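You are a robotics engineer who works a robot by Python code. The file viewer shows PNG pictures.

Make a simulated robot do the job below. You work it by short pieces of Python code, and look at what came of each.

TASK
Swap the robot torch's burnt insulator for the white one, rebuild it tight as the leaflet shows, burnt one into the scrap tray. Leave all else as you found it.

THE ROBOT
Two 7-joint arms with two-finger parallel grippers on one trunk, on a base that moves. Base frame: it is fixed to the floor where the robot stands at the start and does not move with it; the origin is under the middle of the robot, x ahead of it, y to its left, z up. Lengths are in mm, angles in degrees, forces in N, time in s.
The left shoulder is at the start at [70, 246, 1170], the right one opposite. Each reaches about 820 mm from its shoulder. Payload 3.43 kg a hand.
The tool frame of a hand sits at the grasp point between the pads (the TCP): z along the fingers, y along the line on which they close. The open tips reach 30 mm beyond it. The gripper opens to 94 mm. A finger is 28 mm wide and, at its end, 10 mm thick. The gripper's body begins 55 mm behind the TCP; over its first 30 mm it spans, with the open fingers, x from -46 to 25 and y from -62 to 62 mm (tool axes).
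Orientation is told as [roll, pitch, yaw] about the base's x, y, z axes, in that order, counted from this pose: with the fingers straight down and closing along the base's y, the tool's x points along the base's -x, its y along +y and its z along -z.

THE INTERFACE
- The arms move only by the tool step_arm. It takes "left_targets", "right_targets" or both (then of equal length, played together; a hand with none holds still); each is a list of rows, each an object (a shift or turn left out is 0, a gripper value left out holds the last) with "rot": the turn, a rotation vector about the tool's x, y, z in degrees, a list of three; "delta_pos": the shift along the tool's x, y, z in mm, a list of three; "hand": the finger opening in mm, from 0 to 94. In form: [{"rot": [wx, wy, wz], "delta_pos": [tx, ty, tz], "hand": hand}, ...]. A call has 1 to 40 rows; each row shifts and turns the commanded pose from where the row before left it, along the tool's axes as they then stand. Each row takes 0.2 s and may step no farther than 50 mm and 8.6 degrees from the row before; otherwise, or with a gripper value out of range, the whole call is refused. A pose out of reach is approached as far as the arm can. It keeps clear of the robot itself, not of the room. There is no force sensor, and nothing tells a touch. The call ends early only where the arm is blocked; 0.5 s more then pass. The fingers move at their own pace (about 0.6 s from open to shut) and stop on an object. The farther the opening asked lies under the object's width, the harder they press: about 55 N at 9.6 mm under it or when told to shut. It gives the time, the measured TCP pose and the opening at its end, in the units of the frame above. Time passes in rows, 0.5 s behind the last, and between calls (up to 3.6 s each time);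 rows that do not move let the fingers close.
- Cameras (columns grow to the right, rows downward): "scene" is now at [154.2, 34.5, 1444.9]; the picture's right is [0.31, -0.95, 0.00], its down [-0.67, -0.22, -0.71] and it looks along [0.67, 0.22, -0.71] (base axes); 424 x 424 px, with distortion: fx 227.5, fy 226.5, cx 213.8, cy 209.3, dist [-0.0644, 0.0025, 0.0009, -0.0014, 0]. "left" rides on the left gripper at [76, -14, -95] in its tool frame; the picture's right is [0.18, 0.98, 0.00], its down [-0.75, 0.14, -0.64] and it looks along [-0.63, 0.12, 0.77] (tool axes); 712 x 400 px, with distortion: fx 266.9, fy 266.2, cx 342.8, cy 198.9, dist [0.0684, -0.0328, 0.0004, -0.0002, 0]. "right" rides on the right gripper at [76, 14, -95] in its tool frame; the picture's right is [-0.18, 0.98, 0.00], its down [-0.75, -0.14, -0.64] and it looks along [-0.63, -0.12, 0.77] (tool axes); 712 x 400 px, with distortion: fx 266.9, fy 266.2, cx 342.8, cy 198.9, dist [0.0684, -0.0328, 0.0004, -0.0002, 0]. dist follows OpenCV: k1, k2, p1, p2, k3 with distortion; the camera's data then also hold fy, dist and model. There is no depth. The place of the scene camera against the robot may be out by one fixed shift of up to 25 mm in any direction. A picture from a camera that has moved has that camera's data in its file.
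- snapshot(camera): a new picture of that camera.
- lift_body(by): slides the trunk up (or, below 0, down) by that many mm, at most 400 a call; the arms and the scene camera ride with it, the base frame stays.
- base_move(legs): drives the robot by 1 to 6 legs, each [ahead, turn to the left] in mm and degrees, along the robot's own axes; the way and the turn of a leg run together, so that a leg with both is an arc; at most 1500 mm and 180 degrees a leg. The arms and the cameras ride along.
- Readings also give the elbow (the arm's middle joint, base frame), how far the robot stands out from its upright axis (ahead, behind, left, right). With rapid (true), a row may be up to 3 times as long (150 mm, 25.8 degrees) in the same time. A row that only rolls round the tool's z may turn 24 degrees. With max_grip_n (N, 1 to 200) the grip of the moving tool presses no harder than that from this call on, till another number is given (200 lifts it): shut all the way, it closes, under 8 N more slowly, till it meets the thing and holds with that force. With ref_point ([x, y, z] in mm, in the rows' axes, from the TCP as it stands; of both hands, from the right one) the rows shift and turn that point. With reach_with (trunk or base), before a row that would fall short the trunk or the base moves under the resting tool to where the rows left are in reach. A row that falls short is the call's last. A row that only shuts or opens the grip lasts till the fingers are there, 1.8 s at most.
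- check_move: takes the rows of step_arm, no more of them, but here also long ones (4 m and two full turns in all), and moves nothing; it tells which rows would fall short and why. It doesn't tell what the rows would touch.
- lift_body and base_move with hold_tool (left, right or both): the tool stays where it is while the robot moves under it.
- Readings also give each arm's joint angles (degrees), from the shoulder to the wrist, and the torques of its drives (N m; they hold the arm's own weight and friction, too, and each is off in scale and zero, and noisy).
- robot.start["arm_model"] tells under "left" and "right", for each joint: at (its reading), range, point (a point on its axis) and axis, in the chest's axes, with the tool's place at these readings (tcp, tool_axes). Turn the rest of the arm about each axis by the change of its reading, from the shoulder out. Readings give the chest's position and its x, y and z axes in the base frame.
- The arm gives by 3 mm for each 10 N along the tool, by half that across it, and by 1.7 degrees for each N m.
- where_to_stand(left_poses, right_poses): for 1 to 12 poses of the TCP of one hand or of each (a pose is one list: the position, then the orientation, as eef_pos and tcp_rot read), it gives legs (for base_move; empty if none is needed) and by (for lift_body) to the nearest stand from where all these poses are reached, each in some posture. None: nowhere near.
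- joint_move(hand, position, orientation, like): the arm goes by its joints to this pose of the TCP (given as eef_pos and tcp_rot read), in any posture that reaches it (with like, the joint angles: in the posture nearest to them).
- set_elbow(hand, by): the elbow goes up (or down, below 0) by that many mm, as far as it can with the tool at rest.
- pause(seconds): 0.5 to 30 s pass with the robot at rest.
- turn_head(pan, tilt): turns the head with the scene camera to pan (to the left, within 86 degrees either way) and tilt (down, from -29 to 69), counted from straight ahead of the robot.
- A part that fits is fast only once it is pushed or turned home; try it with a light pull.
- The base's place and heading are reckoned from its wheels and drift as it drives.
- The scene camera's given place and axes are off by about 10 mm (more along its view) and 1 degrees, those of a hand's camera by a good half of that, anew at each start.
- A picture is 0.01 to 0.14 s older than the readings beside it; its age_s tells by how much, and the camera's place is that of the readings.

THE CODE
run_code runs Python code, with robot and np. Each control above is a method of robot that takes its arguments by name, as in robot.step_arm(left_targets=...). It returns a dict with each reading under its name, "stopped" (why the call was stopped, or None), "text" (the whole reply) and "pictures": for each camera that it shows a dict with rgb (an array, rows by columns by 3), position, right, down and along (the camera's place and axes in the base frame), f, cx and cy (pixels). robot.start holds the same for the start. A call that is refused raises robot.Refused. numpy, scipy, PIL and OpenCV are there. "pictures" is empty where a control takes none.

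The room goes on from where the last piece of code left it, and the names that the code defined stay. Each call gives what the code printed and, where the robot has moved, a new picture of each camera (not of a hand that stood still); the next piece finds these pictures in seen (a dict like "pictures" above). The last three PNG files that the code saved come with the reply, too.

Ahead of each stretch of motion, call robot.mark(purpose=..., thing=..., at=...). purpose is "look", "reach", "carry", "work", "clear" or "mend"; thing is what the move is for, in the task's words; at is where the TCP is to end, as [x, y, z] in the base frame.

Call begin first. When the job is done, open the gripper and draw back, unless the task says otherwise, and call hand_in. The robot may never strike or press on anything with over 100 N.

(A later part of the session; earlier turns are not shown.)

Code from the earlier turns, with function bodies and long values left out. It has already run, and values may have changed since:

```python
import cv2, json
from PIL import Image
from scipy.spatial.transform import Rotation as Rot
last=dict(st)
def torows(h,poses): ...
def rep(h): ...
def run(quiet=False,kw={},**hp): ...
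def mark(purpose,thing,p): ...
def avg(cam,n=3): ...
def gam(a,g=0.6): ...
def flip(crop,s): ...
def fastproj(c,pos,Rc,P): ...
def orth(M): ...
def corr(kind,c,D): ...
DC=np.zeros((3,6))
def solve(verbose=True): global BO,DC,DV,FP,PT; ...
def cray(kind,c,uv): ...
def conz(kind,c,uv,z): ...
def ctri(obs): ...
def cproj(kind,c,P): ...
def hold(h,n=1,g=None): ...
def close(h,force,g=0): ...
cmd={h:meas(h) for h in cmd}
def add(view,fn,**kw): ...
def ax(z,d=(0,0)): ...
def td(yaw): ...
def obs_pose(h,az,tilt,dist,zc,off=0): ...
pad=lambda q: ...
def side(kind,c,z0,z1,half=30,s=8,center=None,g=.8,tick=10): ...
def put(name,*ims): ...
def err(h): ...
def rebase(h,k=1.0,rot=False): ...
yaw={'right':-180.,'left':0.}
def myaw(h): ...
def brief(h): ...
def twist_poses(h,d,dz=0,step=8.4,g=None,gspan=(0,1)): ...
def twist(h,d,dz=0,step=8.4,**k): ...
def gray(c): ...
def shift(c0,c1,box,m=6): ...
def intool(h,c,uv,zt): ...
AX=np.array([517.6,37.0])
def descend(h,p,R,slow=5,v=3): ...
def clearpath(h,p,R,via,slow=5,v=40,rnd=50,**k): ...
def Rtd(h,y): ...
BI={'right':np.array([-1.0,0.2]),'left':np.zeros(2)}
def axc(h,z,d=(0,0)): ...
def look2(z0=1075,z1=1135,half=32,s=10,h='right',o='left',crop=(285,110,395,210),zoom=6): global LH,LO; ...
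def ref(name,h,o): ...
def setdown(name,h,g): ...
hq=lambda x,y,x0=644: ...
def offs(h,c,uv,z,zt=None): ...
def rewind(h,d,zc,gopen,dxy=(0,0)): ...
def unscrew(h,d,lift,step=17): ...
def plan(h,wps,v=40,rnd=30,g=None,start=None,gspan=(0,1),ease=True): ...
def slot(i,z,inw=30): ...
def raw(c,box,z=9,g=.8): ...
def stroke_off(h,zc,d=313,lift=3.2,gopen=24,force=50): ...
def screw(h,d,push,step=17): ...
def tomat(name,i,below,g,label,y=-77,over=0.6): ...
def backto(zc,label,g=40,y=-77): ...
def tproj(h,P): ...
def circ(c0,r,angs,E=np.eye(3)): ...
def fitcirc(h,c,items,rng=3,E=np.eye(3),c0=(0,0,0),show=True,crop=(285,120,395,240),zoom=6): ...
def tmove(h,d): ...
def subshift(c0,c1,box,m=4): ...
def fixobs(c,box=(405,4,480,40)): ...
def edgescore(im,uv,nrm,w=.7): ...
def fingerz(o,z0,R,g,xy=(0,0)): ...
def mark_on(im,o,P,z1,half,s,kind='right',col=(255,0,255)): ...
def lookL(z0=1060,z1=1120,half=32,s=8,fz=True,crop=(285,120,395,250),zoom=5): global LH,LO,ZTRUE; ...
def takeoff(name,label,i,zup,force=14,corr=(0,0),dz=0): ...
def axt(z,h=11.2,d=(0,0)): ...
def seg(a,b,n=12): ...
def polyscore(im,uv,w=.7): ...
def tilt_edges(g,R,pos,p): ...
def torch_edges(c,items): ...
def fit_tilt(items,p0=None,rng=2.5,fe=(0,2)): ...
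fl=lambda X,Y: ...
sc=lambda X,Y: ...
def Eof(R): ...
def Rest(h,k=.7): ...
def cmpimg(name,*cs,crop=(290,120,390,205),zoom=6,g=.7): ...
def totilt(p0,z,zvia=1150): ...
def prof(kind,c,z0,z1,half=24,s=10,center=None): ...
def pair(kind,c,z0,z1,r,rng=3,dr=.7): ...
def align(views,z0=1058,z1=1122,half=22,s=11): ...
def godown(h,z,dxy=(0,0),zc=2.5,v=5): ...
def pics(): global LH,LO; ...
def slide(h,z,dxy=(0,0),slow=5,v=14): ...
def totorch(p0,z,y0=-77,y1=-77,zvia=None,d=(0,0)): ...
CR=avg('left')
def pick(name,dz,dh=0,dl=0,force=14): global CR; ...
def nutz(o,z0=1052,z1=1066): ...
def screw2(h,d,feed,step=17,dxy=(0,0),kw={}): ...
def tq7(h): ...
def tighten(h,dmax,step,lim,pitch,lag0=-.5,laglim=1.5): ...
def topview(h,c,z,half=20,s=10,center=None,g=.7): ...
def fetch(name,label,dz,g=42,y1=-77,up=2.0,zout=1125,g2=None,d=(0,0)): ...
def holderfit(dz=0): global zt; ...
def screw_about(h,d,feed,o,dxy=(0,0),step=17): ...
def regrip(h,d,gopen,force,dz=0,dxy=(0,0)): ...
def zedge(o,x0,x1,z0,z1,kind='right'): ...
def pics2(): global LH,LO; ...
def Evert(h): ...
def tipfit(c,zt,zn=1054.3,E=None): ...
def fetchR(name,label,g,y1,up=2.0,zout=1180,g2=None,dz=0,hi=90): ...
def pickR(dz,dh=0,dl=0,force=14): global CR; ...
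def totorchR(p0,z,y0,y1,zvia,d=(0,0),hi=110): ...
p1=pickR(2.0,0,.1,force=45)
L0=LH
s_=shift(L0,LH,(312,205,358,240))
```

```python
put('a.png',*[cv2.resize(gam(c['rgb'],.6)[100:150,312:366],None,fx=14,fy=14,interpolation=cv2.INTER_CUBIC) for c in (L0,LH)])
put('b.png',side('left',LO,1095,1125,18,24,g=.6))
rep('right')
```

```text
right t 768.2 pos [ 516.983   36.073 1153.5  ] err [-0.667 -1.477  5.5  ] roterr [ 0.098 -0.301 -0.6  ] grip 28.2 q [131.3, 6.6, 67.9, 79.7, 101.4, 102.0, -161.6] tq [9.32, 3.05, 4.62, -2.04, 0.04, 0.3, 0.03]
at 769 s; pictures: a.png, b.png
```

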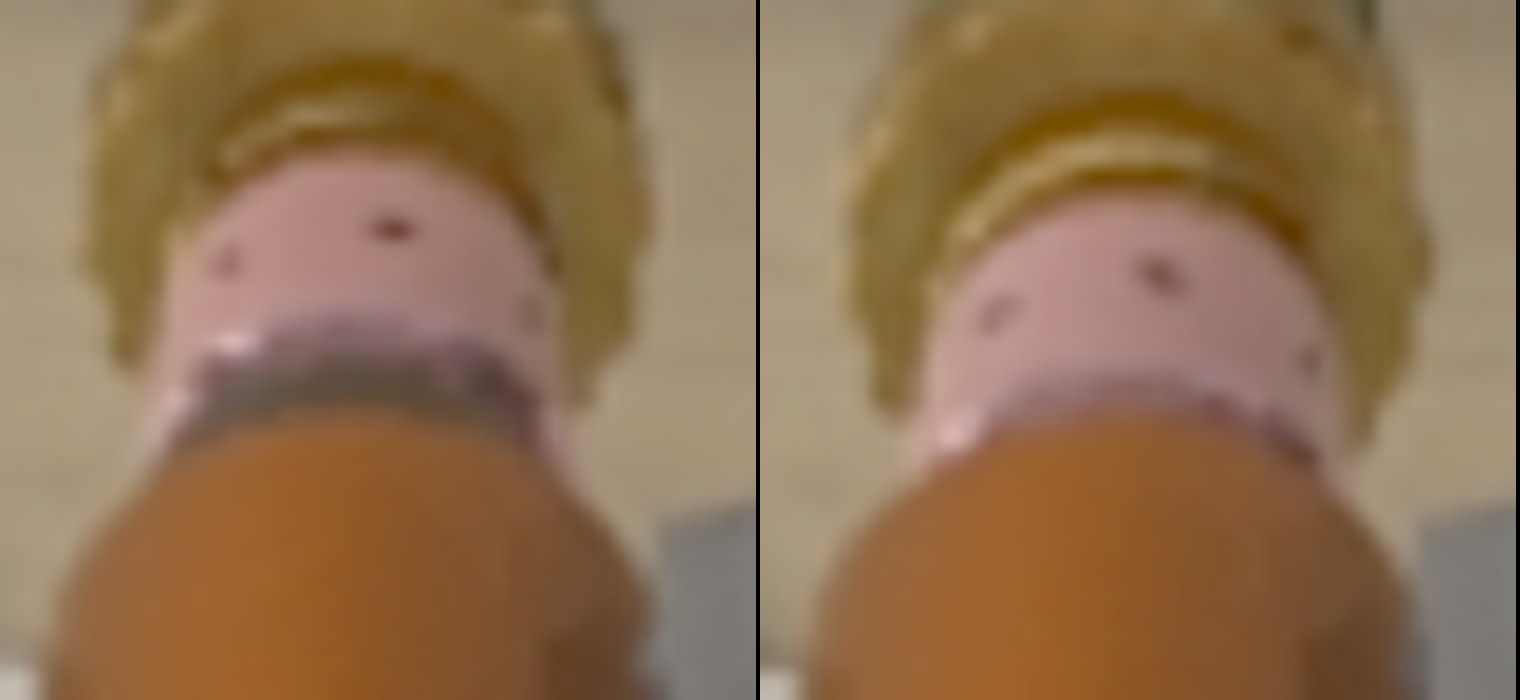

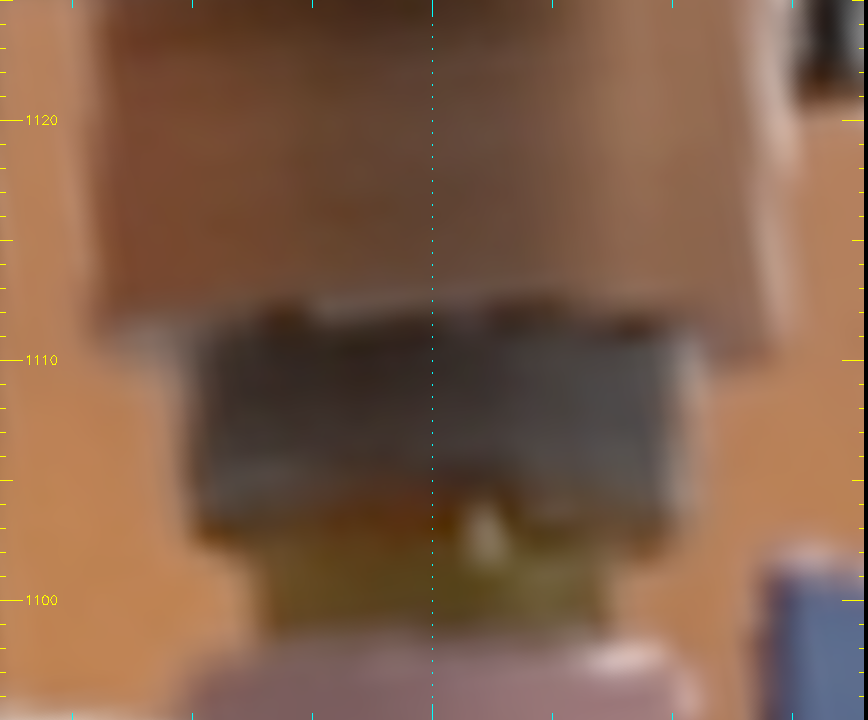

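```python
zt=1161.3; A_=np.arange(-60,61,4.); cr=(305,95,375,160); out=[]
for nm,c,it in [('pink bottom',L0,[(zt-1079.6,10.6,A_)]),('pink top',L0,[(zt-1097.8,10.4,A_)]),('ring bottom',L0,[(zt-1102.7,10.4,np.arange(-50,51,4.))]),('nozzle',L0,[(zt-1119,14.1,np.arange(-80,81,4.))])]:
    d,v=fitcirc('right',c,it,rng=1.5,crop=cr,zoom=6); print(nm,d,tmove('right',d).round(2)); out.append(v)
put('a.png',*out)
```

```text
pink bottom [-0.9 -0.7] [ 1.03 -0.5 ]
pink top [-1.4 -0.1] [1.39 0.19]
ring bottom [0.7 0.3] [-0.75  0.15]
nozzle [ 0.3 -0. ] [-0.29 -0.06]
at 769 s; pictures: a.png
```

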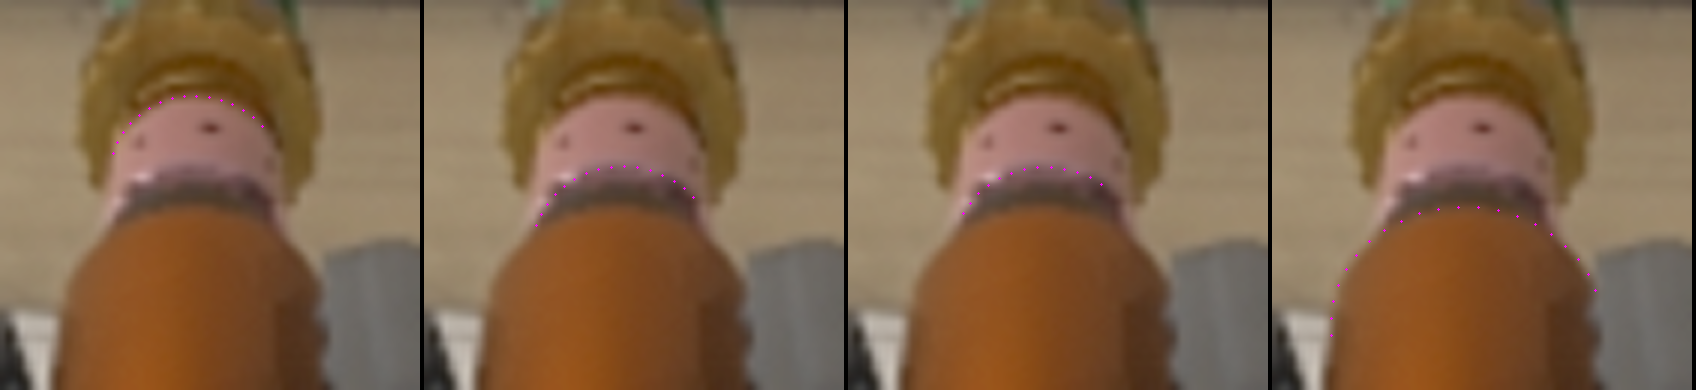

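```python
mark('mend','nozzle',ax(1112))
p,R=cmd['right']; p1=p+[0,0,5.5]; p2=p1+[.5,-.75,.8]
run(quiet=True,right=[(p1,R,None),(p2,R,None)]); brief('right'); pics2()
m=align([('left',LO,(1104,1109,10.4),(1116,1124,14.2)),('right',LH,(1066,1076,10.6),(1100,1110,14.2))],z0=1060,z1=1130,s=12)
put('b.png',side('left',LO,1095,1125,18,24,g=.6))
```

```text
r yaw 12.6 (lag 0.60) z 1154.4 (dz 0.1) xy-AX [ 0.15 -1.68] grip 28.2 J7 -162 tq7 -0.06 tq1 14.4
left fixed 0.80 (r 10.20) part 1.55 (r 14.45) -> move -0.75 along [-0.84 -0.55]
right fixed 0.15 (r 10.45) part 0.80 (r 13.90) -> move -0.65 along [ 0. -1.]
move [0.47 0.65]
at 770 s; pictures: scene, a.png, b.png
```

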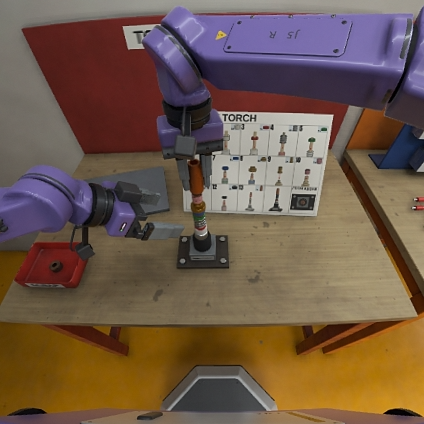

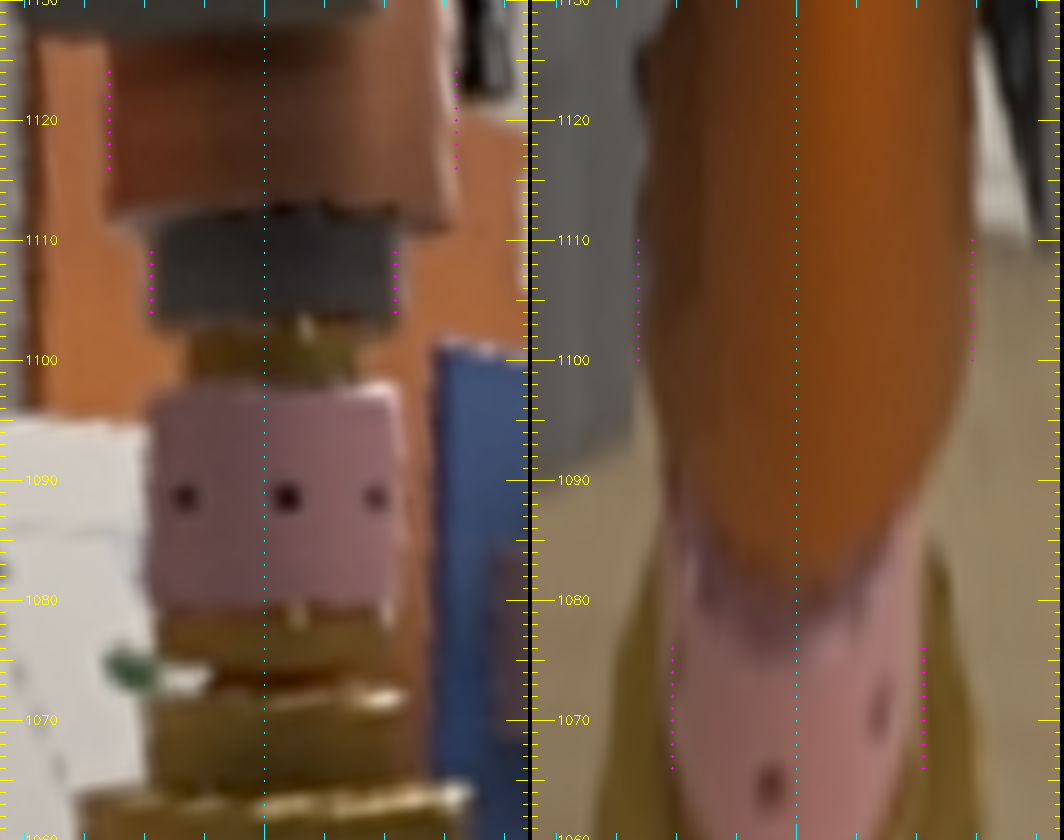

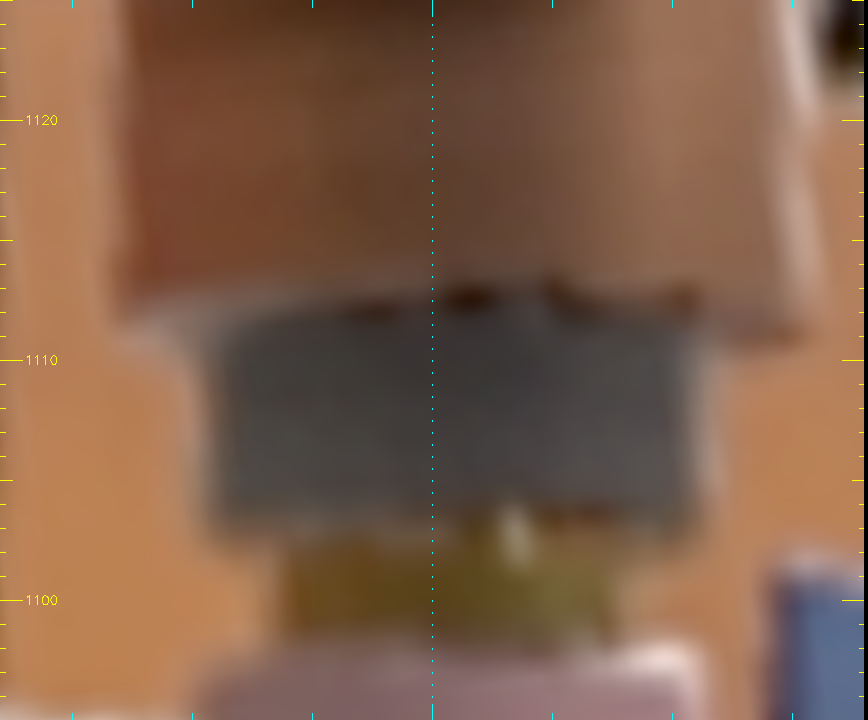

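```python
p,R=cmd['right']
ps=[(p+[.05,.05,-1.1*i],R@Rot.from_euler('z',2.5*i,degrees=True).as_matrix(),None) for i in (1,2,3)]
run(quiet=True,right=ps); yaw['right']-=7.5; brief('right'); pics2(); print(last['right_joint torques'])
put('b.png',side('left',LO,1090,1125,18,20,g=.6))
```

```text
r yaw 5.3 (lag 0.80) z 1151.7 (dz 0.7) xy-AX [ 1.03 -2.17] grip 28.2 J7 -155 tq7 0.01 tq1 13.6
[13.58, 4.8, 7.22, -5.12, -0.2, 0.11, 0.01]
at 771 s; pictures: scene, right, b.png
```

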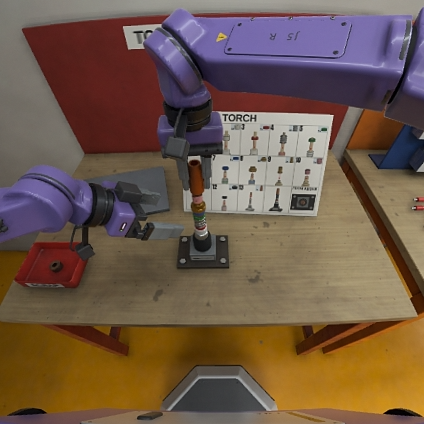

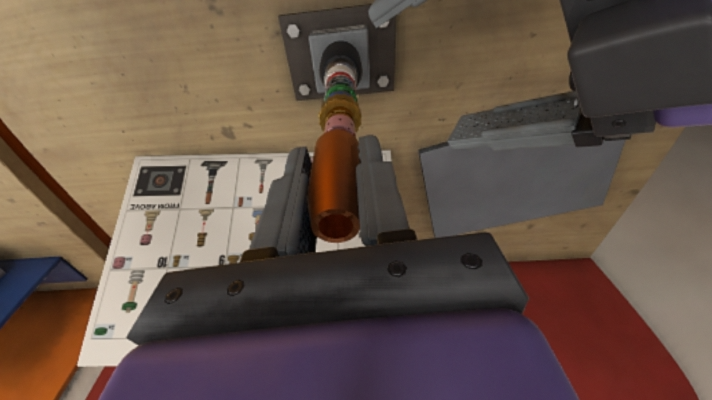

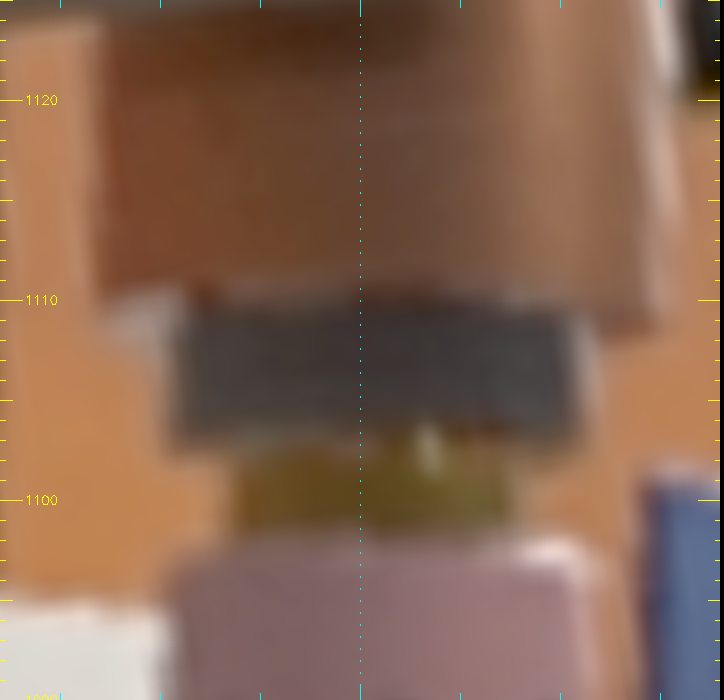

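```python
mark('carry','nozzle',ax(1112))
godown('right',cmd['right'][0][2]-9.3,np.array([0,.45]),zc=3,v=3.2); pics2()
m=align([('left',LO,(1082,1086,10.6),(1102,1110,14.3)),('right',LH,(1062,1070,10.6),(1087,1097,14.2))],z0=1050,z1=1120,s=12)
put('b.png',side('left',LO,1080,1115,18,20,g=.6),cv2.resize(gam(LH['rgb'],.6)[105:160,312:366],None,fx=12,fy=12,interpolation=cv2.INTER_CUBIC))
```

```text
read-cmd [-0.4 -1.4  1.4] grip 28.2 tq [13.65, 4.51, 7.73, -4.65, -0.07, -0.02, 0.02]
left fixed 1.15 (r 10.95) part 0.65 (r 13.95) -> move 0.50 along [-0.84 -0.55]
right fixed -0.10 (r 10.30) part 0.10 (r 14.00) -> move -0.20 along [-0.14 -0.99]
move [-0.8   0.31]
at 772 s; pictures: scene, right, a.png, b.png
```

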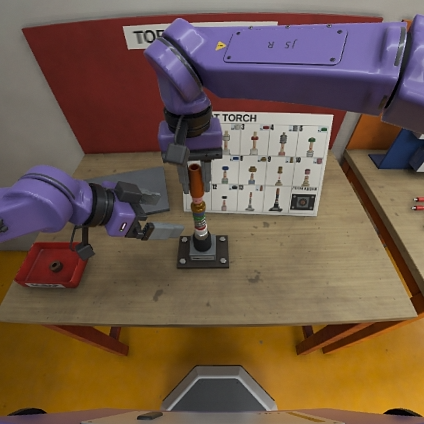

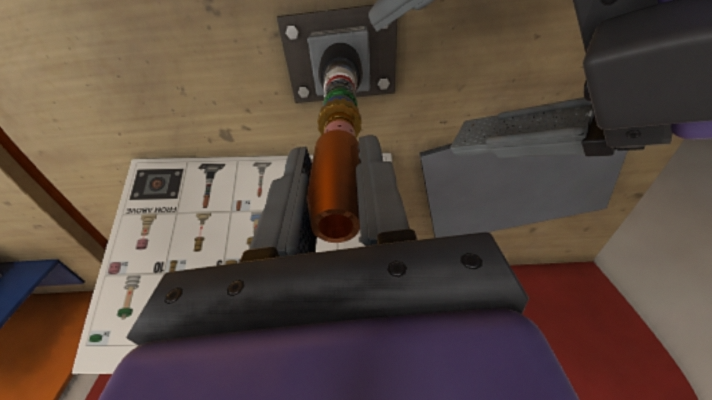

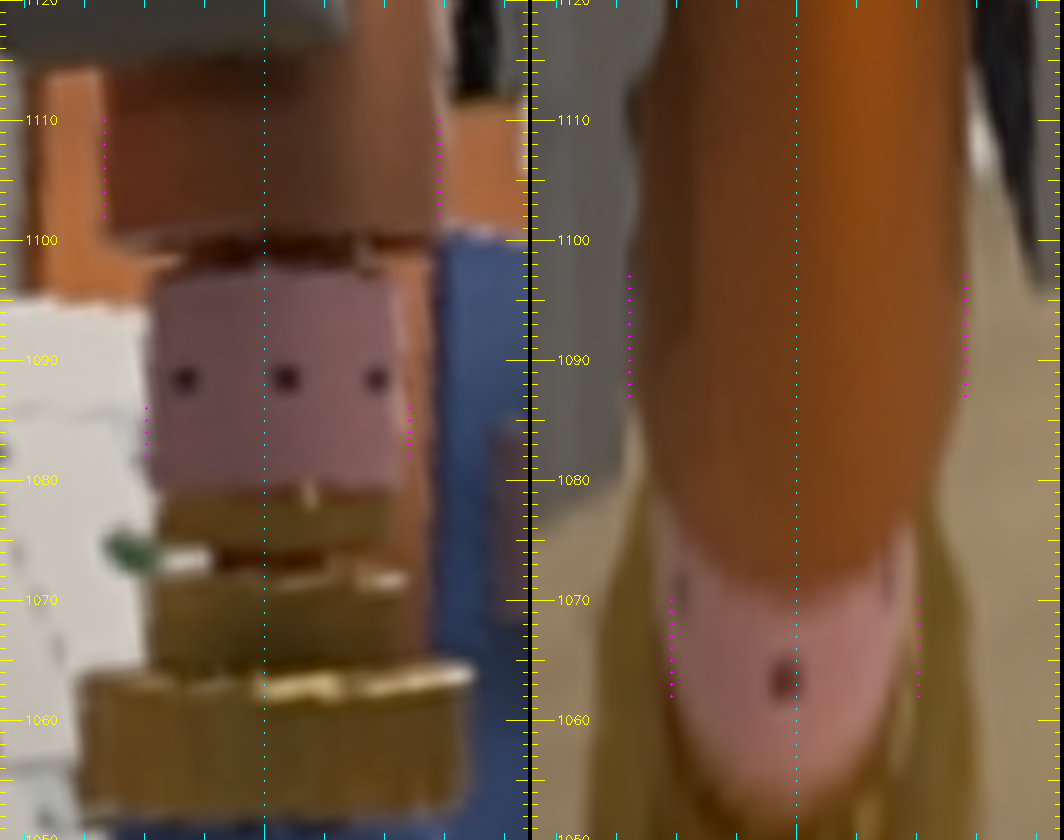

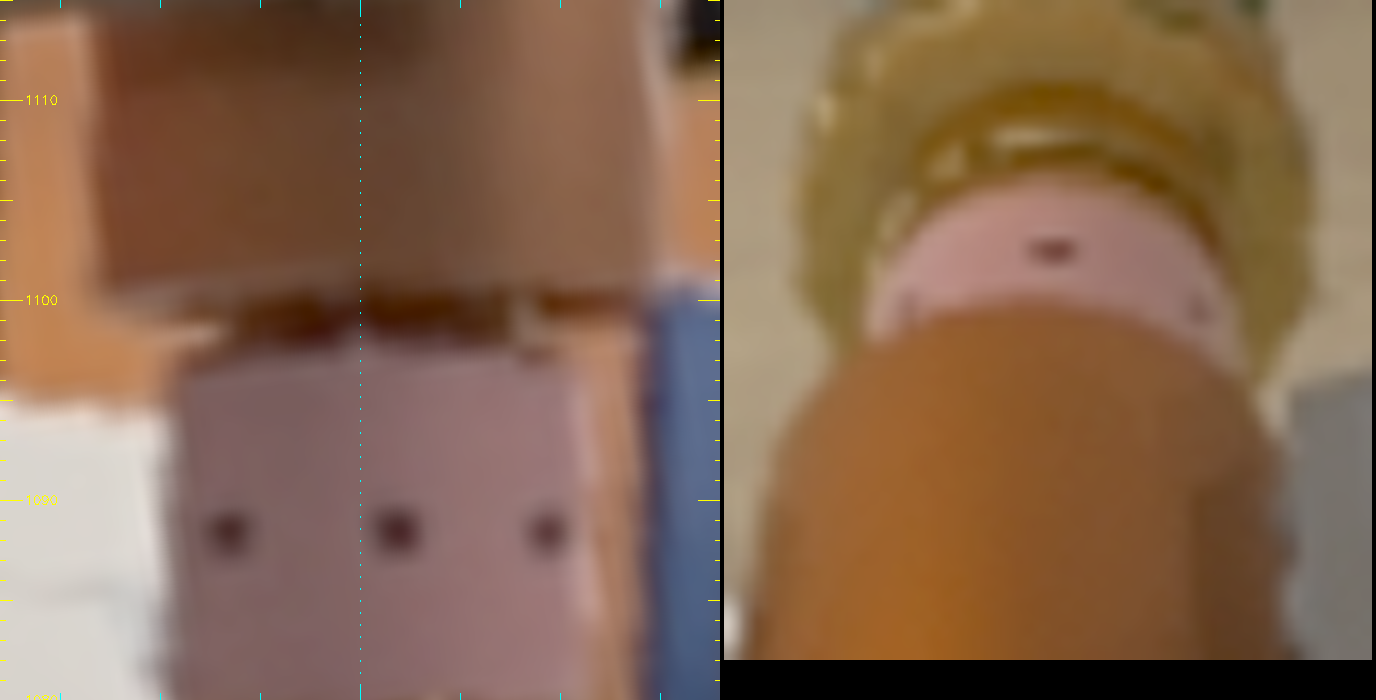

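```python
def ease(h,dxy,dz,dyaw,n):
    p,R=cmd[h]
    ps=[(p+[dxy[0],dxy[1],-dz*i/n],R@Rot.from_euler('z',dyaw*i/n,degrees=True).as_matrix(),None) for i in range(1,n+1)]
    run(quiet=True,**{h:ps}); yaw[h]-=dyaw; brief(h); print(last[h+'_joint torques'])
ease('right',(-.25,.25),5.0,6,4); pics2()
put('b.png',side('left',LO,1060,1110,18,14,g=.6))
```

```text
r yaw -0.9 (lag 0.60) z 1140.1 (dz 3.4) xy-AX [ 0.43 -0.5 ] grip 28.2 J7 -147 tq7 0.02 tq1 12.0
[12.01, 3.8, 6.15, -3.48, -0.08, 0.08, 0.02]
at 773 s; pictures: scene, right, b.png
```

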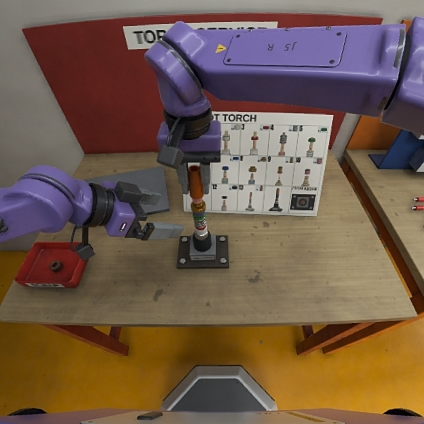

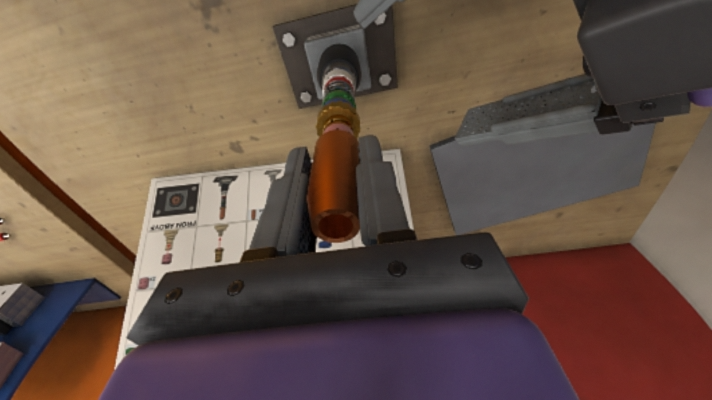

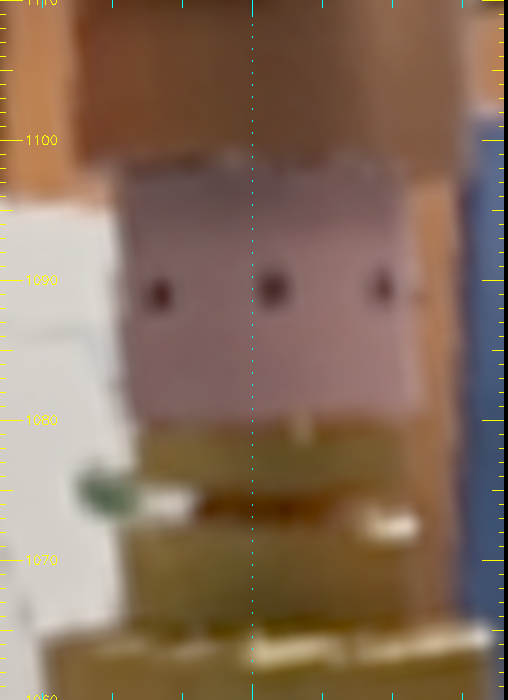

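```python
m=align([('left',LO,(1091,1096,10.6),(1099,1104,14.3)),('right',LH,(1063,1068,10.6),(1085,1095,14.2))],z0=1050,z1=1120,s=12)
out=[]
zt=1097.7+42.3
for nm,c,it in [('pink bottom',LH,[(zt-1079.6,10.6,np.arange(-70,71,4.))]),('nut',LH,[(zt-1054.3,15.7,np.arange(-75,76,4.))]),('nozzle',LH,[(42.3,14.1,np.arange(-80,81,4.))])]:
    d,v=fitcirc('right',c,it,rng=1.5,crop=(305,100,375,165),zoom=7); print(nm,d,tmove('right',d).round(2)); out.append(v)
put('b.png',*out)
```

```text
left fixed 0.40 (r 10.10) part 1.25 (r 14.15) -> move -0.85 along [-0.83 -0.55]
right fixed 0.20 (r 10.50) part -0.05 (r 13.95) -> move 0.25 along [-0.24 -0.97]
move [ 1.42 -0.61]
pink bottom [-0.2  0.3] [0.21 0.29]
nut [-1.  -0.1] [ 1.   -0.13]
nozzle [ 0.1 -0. ] [-0.1  0. ]
at 773 s; pictures: a.png, b.png
```

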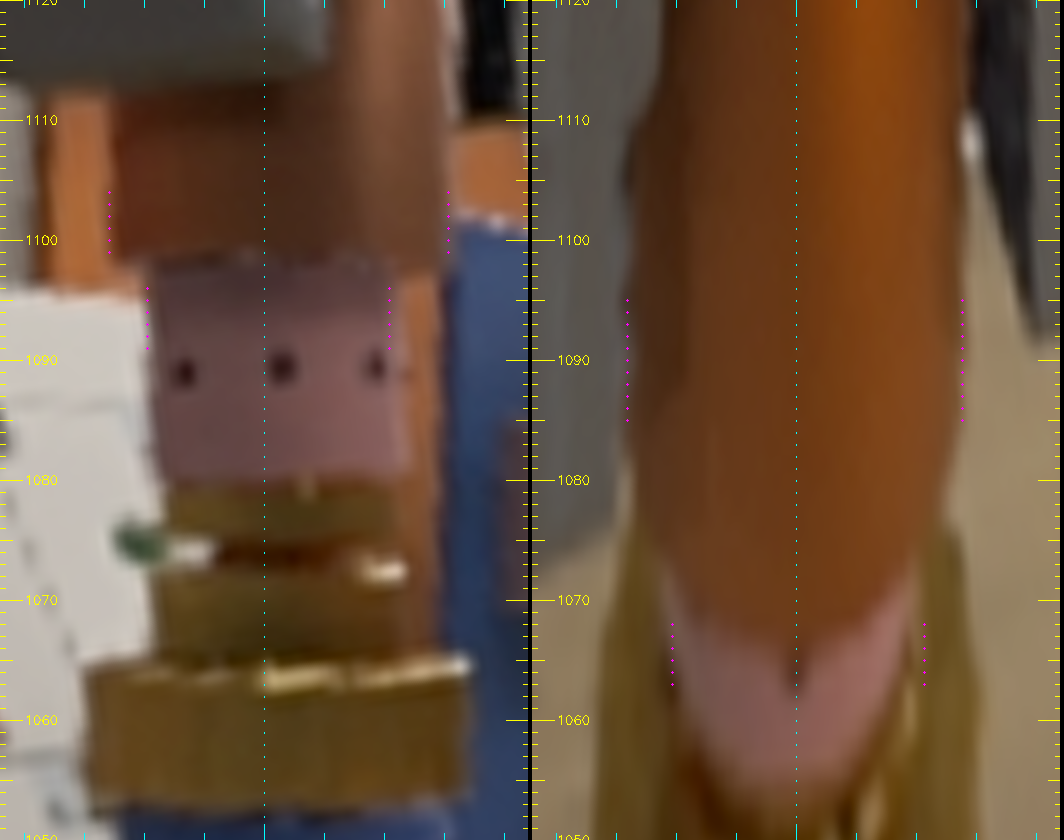

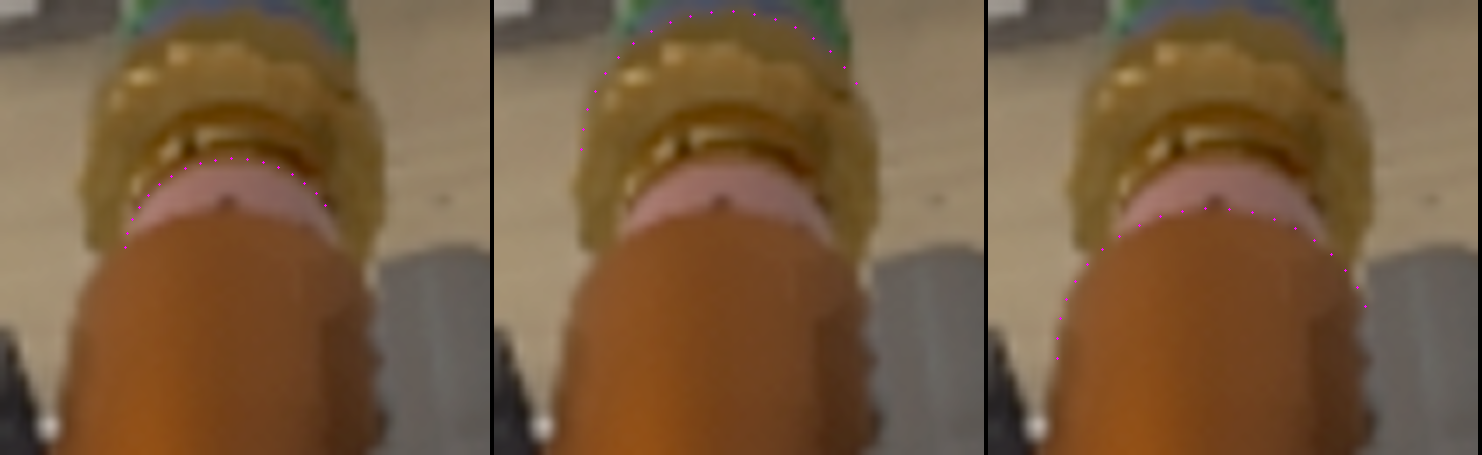

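```python
mark('mend','nozzle',ax(1112))
p,R=cmd['right']
rz=lambda a:R@Rot.from_euler('z',a,degrees=True).as_matrix()
ps=[(p+[.3,0,2.6],R,None),(p+[.8,.1,2.6],R,None),(p+[.8,.1,1.3],rz(2),None),(p+[.8,.1,0],rz(4),None),(p+[.8,.1,-1],rz(6),None)]
run(quiet=True,right=ps); yaw['right']-=6; brief('right'); print(last['right_joint torques']); pics2()
put('b.png',side('left',LO,1060,1110,18,14,g=.6))
```

```text
r yaw -6.9 (lag 0.60) z 1140.0 (dz 4.3) xy-AX [ 0.67 -0.71] grip 28.2 J7 -141 tq7 0.03 tq1 11.8
[11.83, 3.67, 5.23, -3.66, -0.43, -0.17, 0.03]
at 775 s; pictures: scene, right, b.png
```

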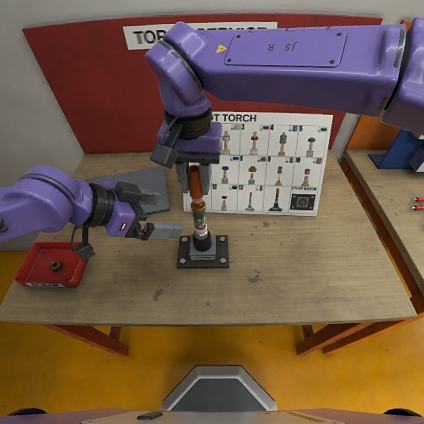

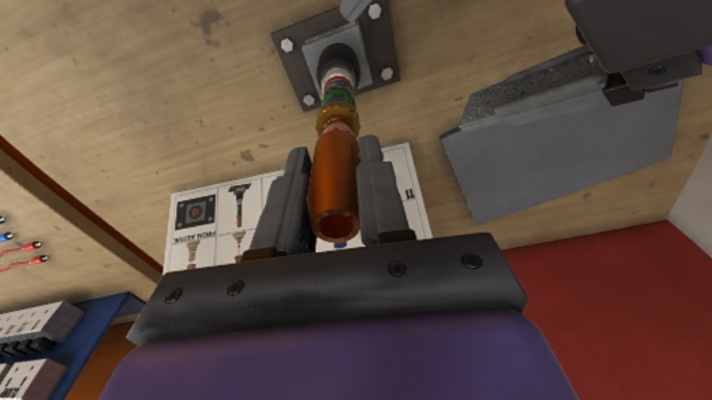

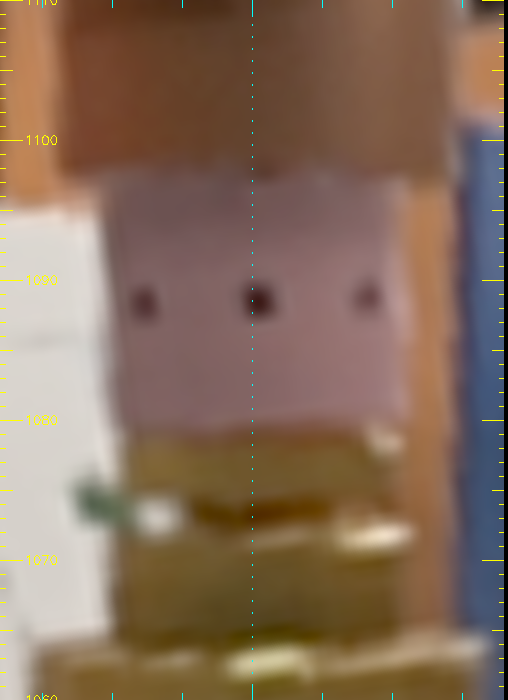

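```python
p,R=cmd['right']
run(quiet=True,right=[(p+[0,0,2.4],R,None),(p+[0,0,4.8],R,None)]); brief('right'); print(last['right_joint torques'])
LO=avg('left',8);LH=avg('right',8)
put('a.png',side('left',LO,1070,1110,18,20,g=.6),cv2.resize(gam(LH['rgb'],.6)[100:160,310:368],None,fx=13,fy=13,interpolation=cv2.INTER_CUBIC))
def profs(kind,c,bands,half=18):
    "mean colour profiles across the axis, drawn as curves"
    pos,_=corr(kind,c,DC); d=AX-pos[:2]; d/=np.linalg.norm(d); rt=np.array([d[1],-d[0]]); out=[]
    for z0,z1 in bands:
        xs=np.arange(-half,half,.025); zs=np.arange(z0,z1+.01,.25); X,Z=np.meshgrid(xs,zs)
        uv=cproj(kind,c,np.stack([AX[0]+X*rt[0],AX[1]+X*rt[1],Z],-1).reshape(-1,3)).reshape(*X.shape,2).astype(np.float32)
        pr=cv2.remap(c['rgb'].astype(np.float32),uv[...,0],uv[...,1],cv2.INTER_CUBIC).mean(0)
        im=np.full((256,len(xs),3),255,np.uint8)
        for x in range(-half,half+1): cv2.line(im,(int((x+half)*40),0),(int((x+half)*40),255),(200,200,200) if x%5 else (120,120,120),1)
        for k,col in enumerate([(255,0,0),(0,160,0),(0,0,255)]): cv2.polylines(im,[np.stack([np.arange(len(xs)),255-pr[:,k]],1).astype(np.int32)],False,col,1)
        cv2.putText(im,'%g-%g'%(z0,z1),(half*40-50,20),0,.6,(0,0,0),1); out.append(im)
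    return np.vstack(out)
Image.fromarray(profs('left',LO,[(1101,1104),(1095,1096.5),(1082,1086),(1075.5,1078)])).save('b.png')
```

```text
r yaw -6.9 (lag 0.60) z 1142.1 (dz 1.6) xy-AX [ 0.43 -0.5 ] grip 28.2 J7 -141 tq7 -0.02 tq1 14.5
[14.54, 4.32, 7.83, -5.15, -0.12, 0.05, -0.02]
at 775 s; pictures: scene, a.png, b.png
```

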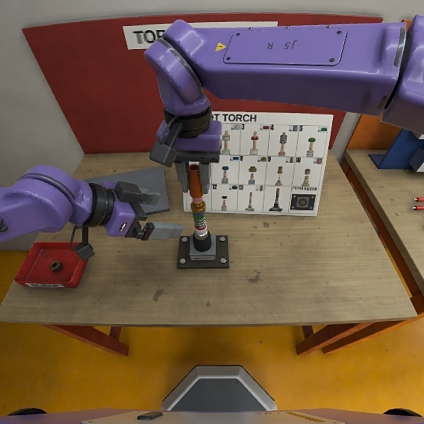

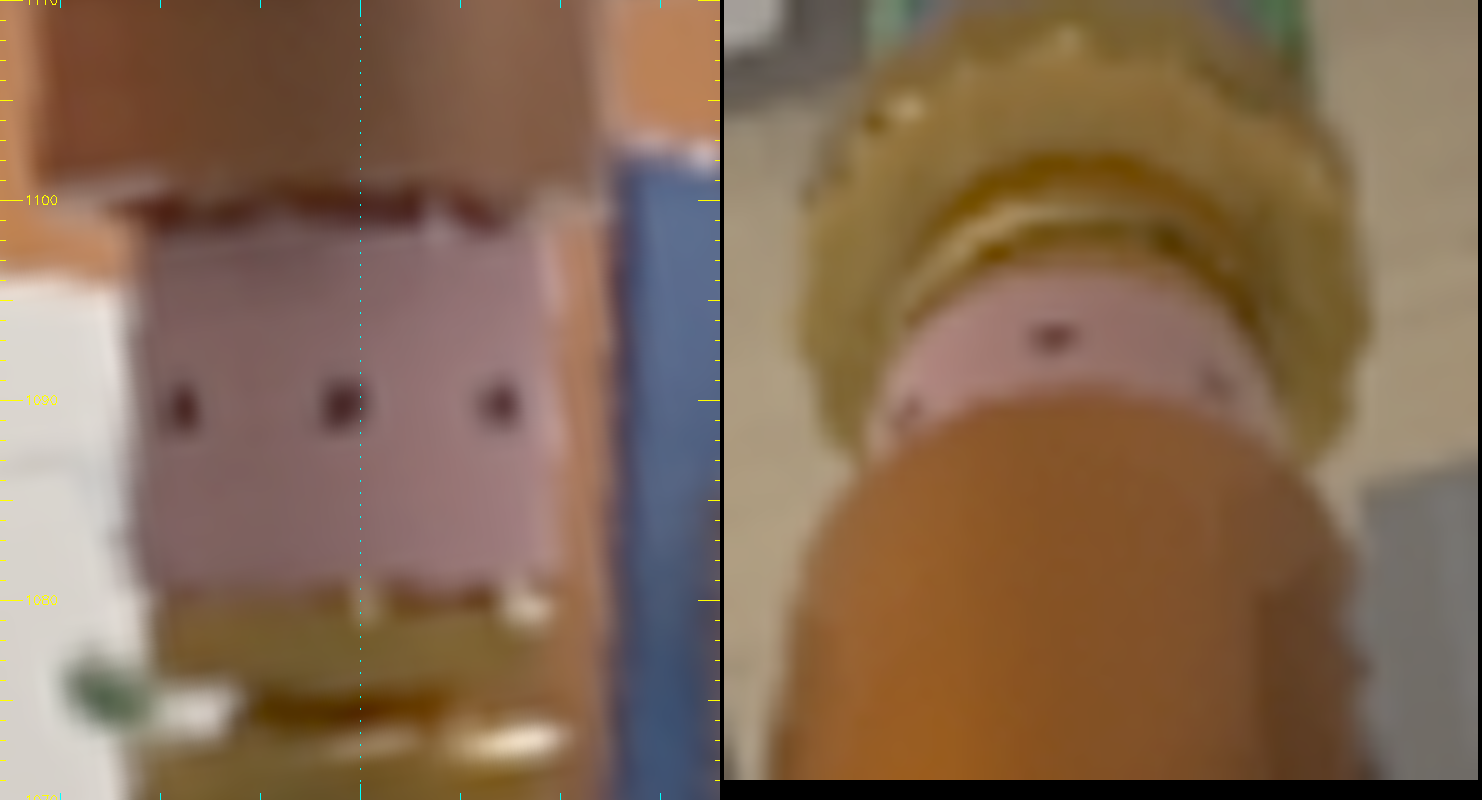

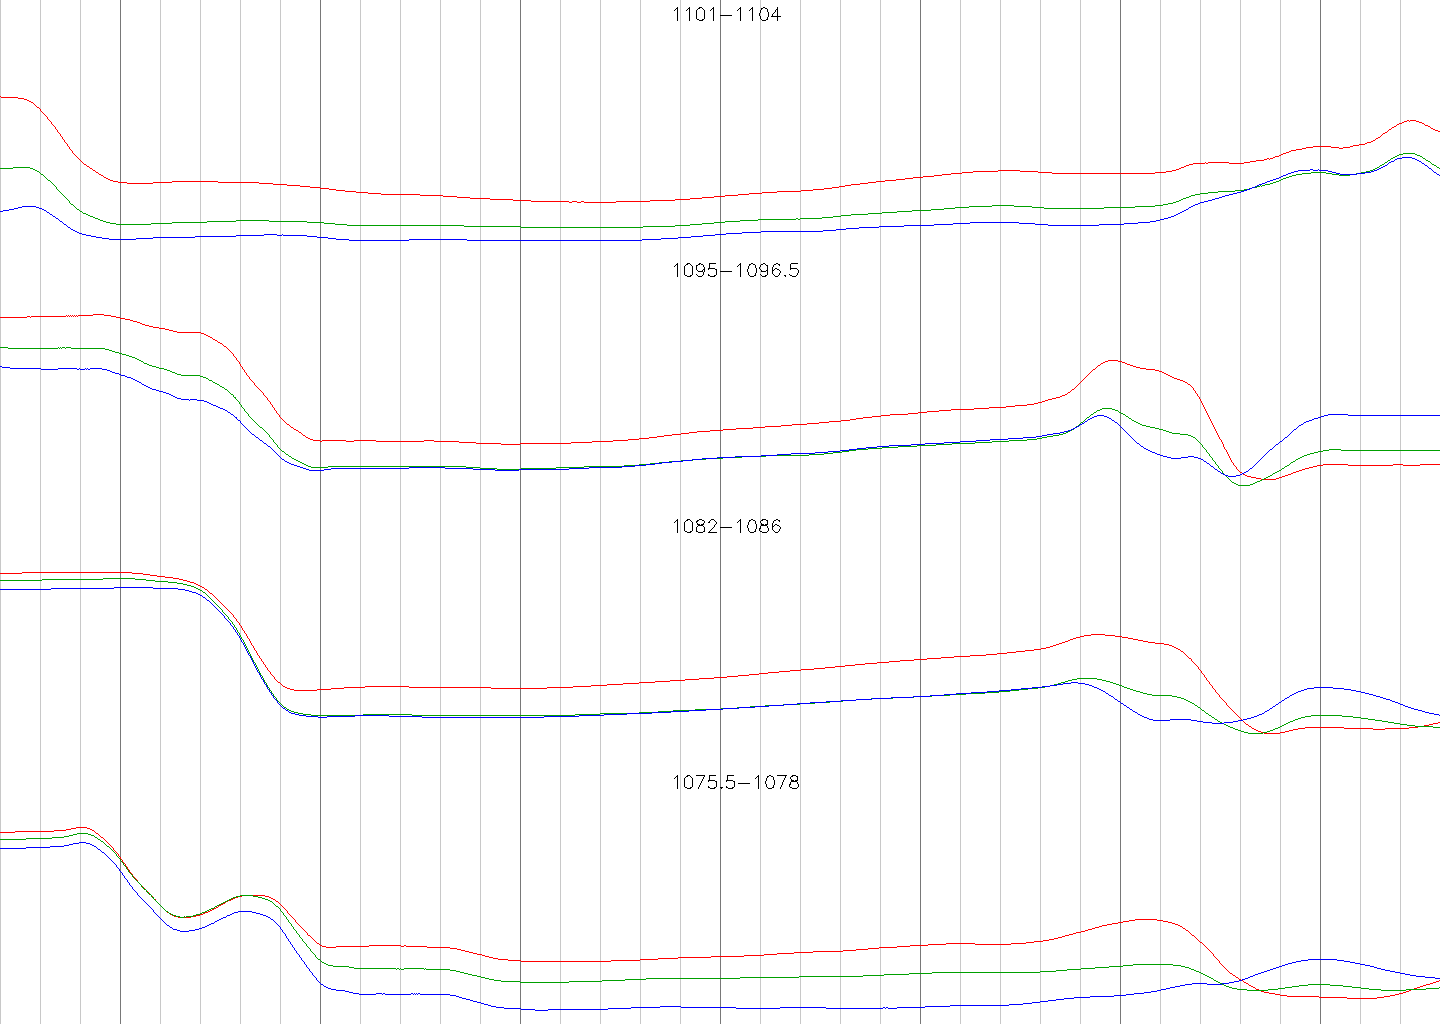

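```python
def nozfit(under):
    zt=under+42.3; E=Evert('right'); out=[];D={}
    for nm,it in [('pink',[(zt-1079.6,10.6,np.arange(-85,86,4.))]),('nut',[(zt-1054.3,15.7,np.arange(-75,76,4.))]),('nozzle',[(42.3,14.1,np.arange(-80,81,4.))])]:
        d,v=fitcirc('right',LH,it,rng=2.5,E=E,crop=(305,100,375,165),zoom=7); D[nm]=d; out.append(v)
    print(D,'move to pink',tmove('right',D['pink']-D['nozzle']).round(2),'to nut',tmove('right',D['nut']-D['nozzle']).round(2)); put('b.png',*out)
nozfit(1099.6)
m=align([('left',LO,(1091,1096,10.7),(1101,1106,14.2)),('right',LH,(1066,1071,10.6),(1087,1097,14.2))],z0=1050,z1=1120,s=12)
```

```text
{'pink': array([ 0.7, -0.4]), 'nut': array([ 0.5, -0.4]), 'nozzle': array([-0.1, -0. ])} move to pink [-0.85 -0.29] to nut [-0.65 -0.32]
left fixed -0.85 (r 10.95) part -2.35 (r 14.05) -> move 1.50 along [-0.84 -0.54]
right fixed -0.35 (r 9.95) part -0.60 (r 13.50) -> move 0.25 along [-0.34 -0.94]
move [-2.12  0.51]
at 775 s; pictures: b.png, a.png
```

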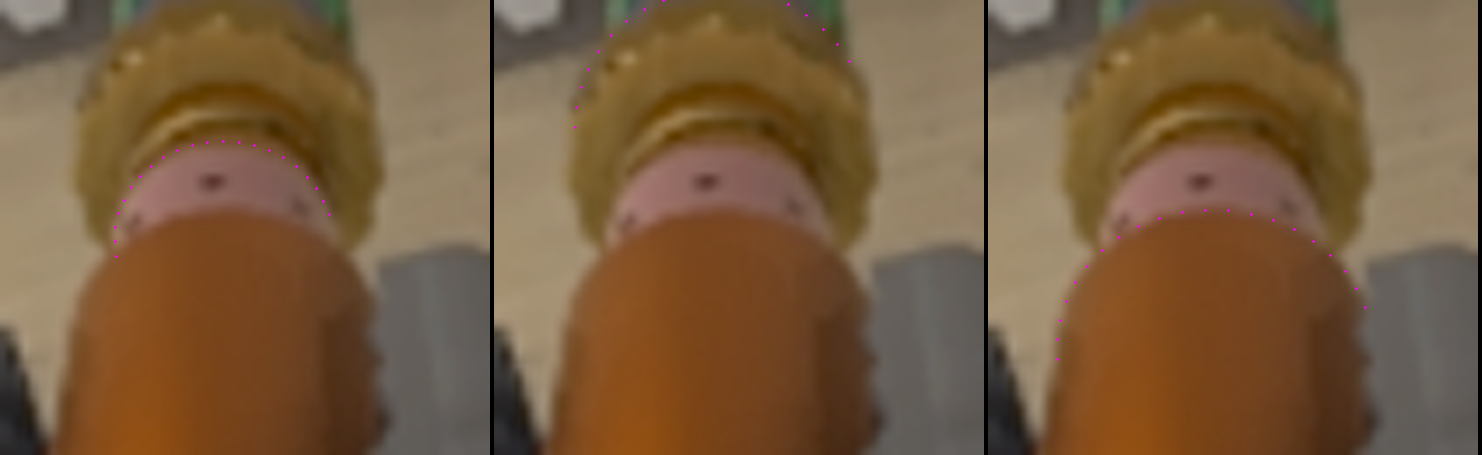

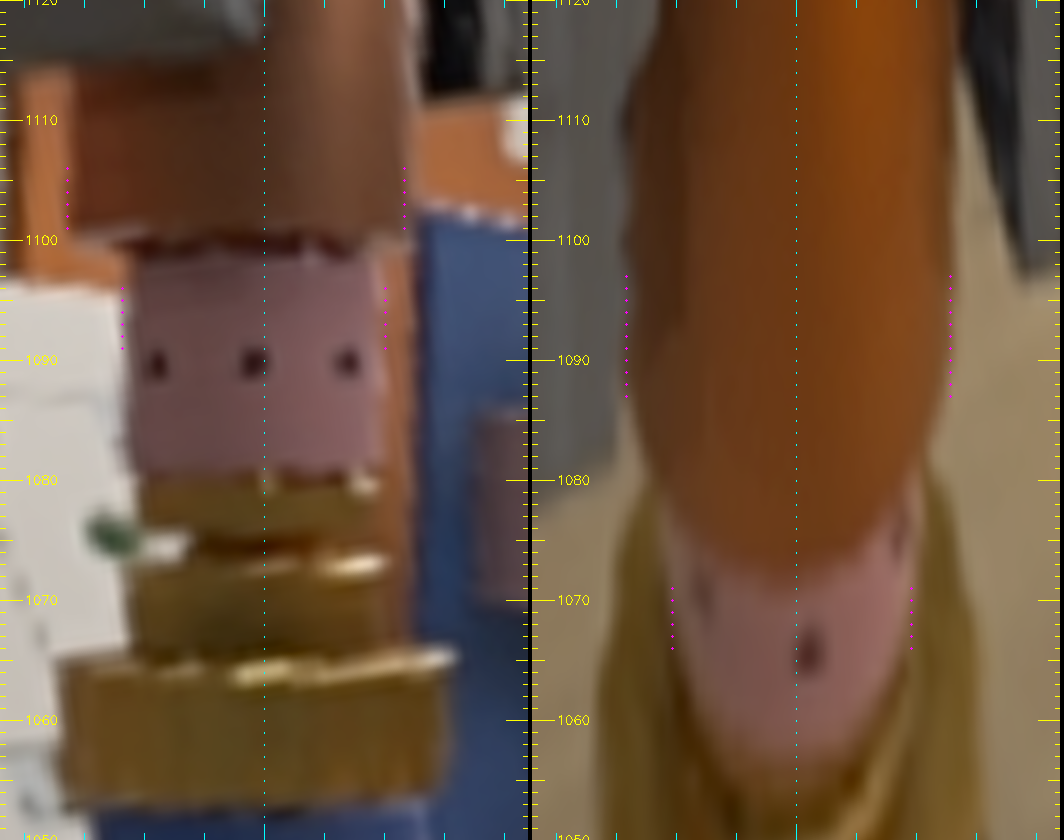

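```python
ease('right',(-1.2,-.17),.4,0,1); LO=avg('left',8);LH=avg('right',8)
nozfit(1099.3)
m=align([('left',LO,(1091,1096,10.7),(1101,1106,14.2)),('right',LH,(1066,1071,10.6),(1087,1097,14.2))],z0=1050,z1=1120,s=12)
put('c.png',side('left',LO,1070,1110,18,20,g=.6))
```

```text
r yaw -6.9 (lag 0.60) z 1141.3 (dz 1.2) xy-AX [ 0.11 -1.78] grip 28.2 J7 -141 tq7 0.00 tq1 13.8
[13.76, 3.8, 7.69, -4.82, -0.05, -0.02, 0.0]
{'pink': array([0.1, 0.5]), 'nut': array([-0.4,  1.2]), 'nozzle': array([-0.1, -0. ])} move to pink [-0.13  0.52] to nut [0.45 1.15]
left fixed -0.80 (r 11.00) part -0.95 (r 13.95) -> move 0.15 along [-0.84 -0.54]
right fixed -0.70 (r 10.60) part 0.05 (r 13.95) -> move -0.75 along [-0.34 -0.94]
move [-0.9   1.12]
at 776 s; pictures: scene, b.png, a.png, c.png
```

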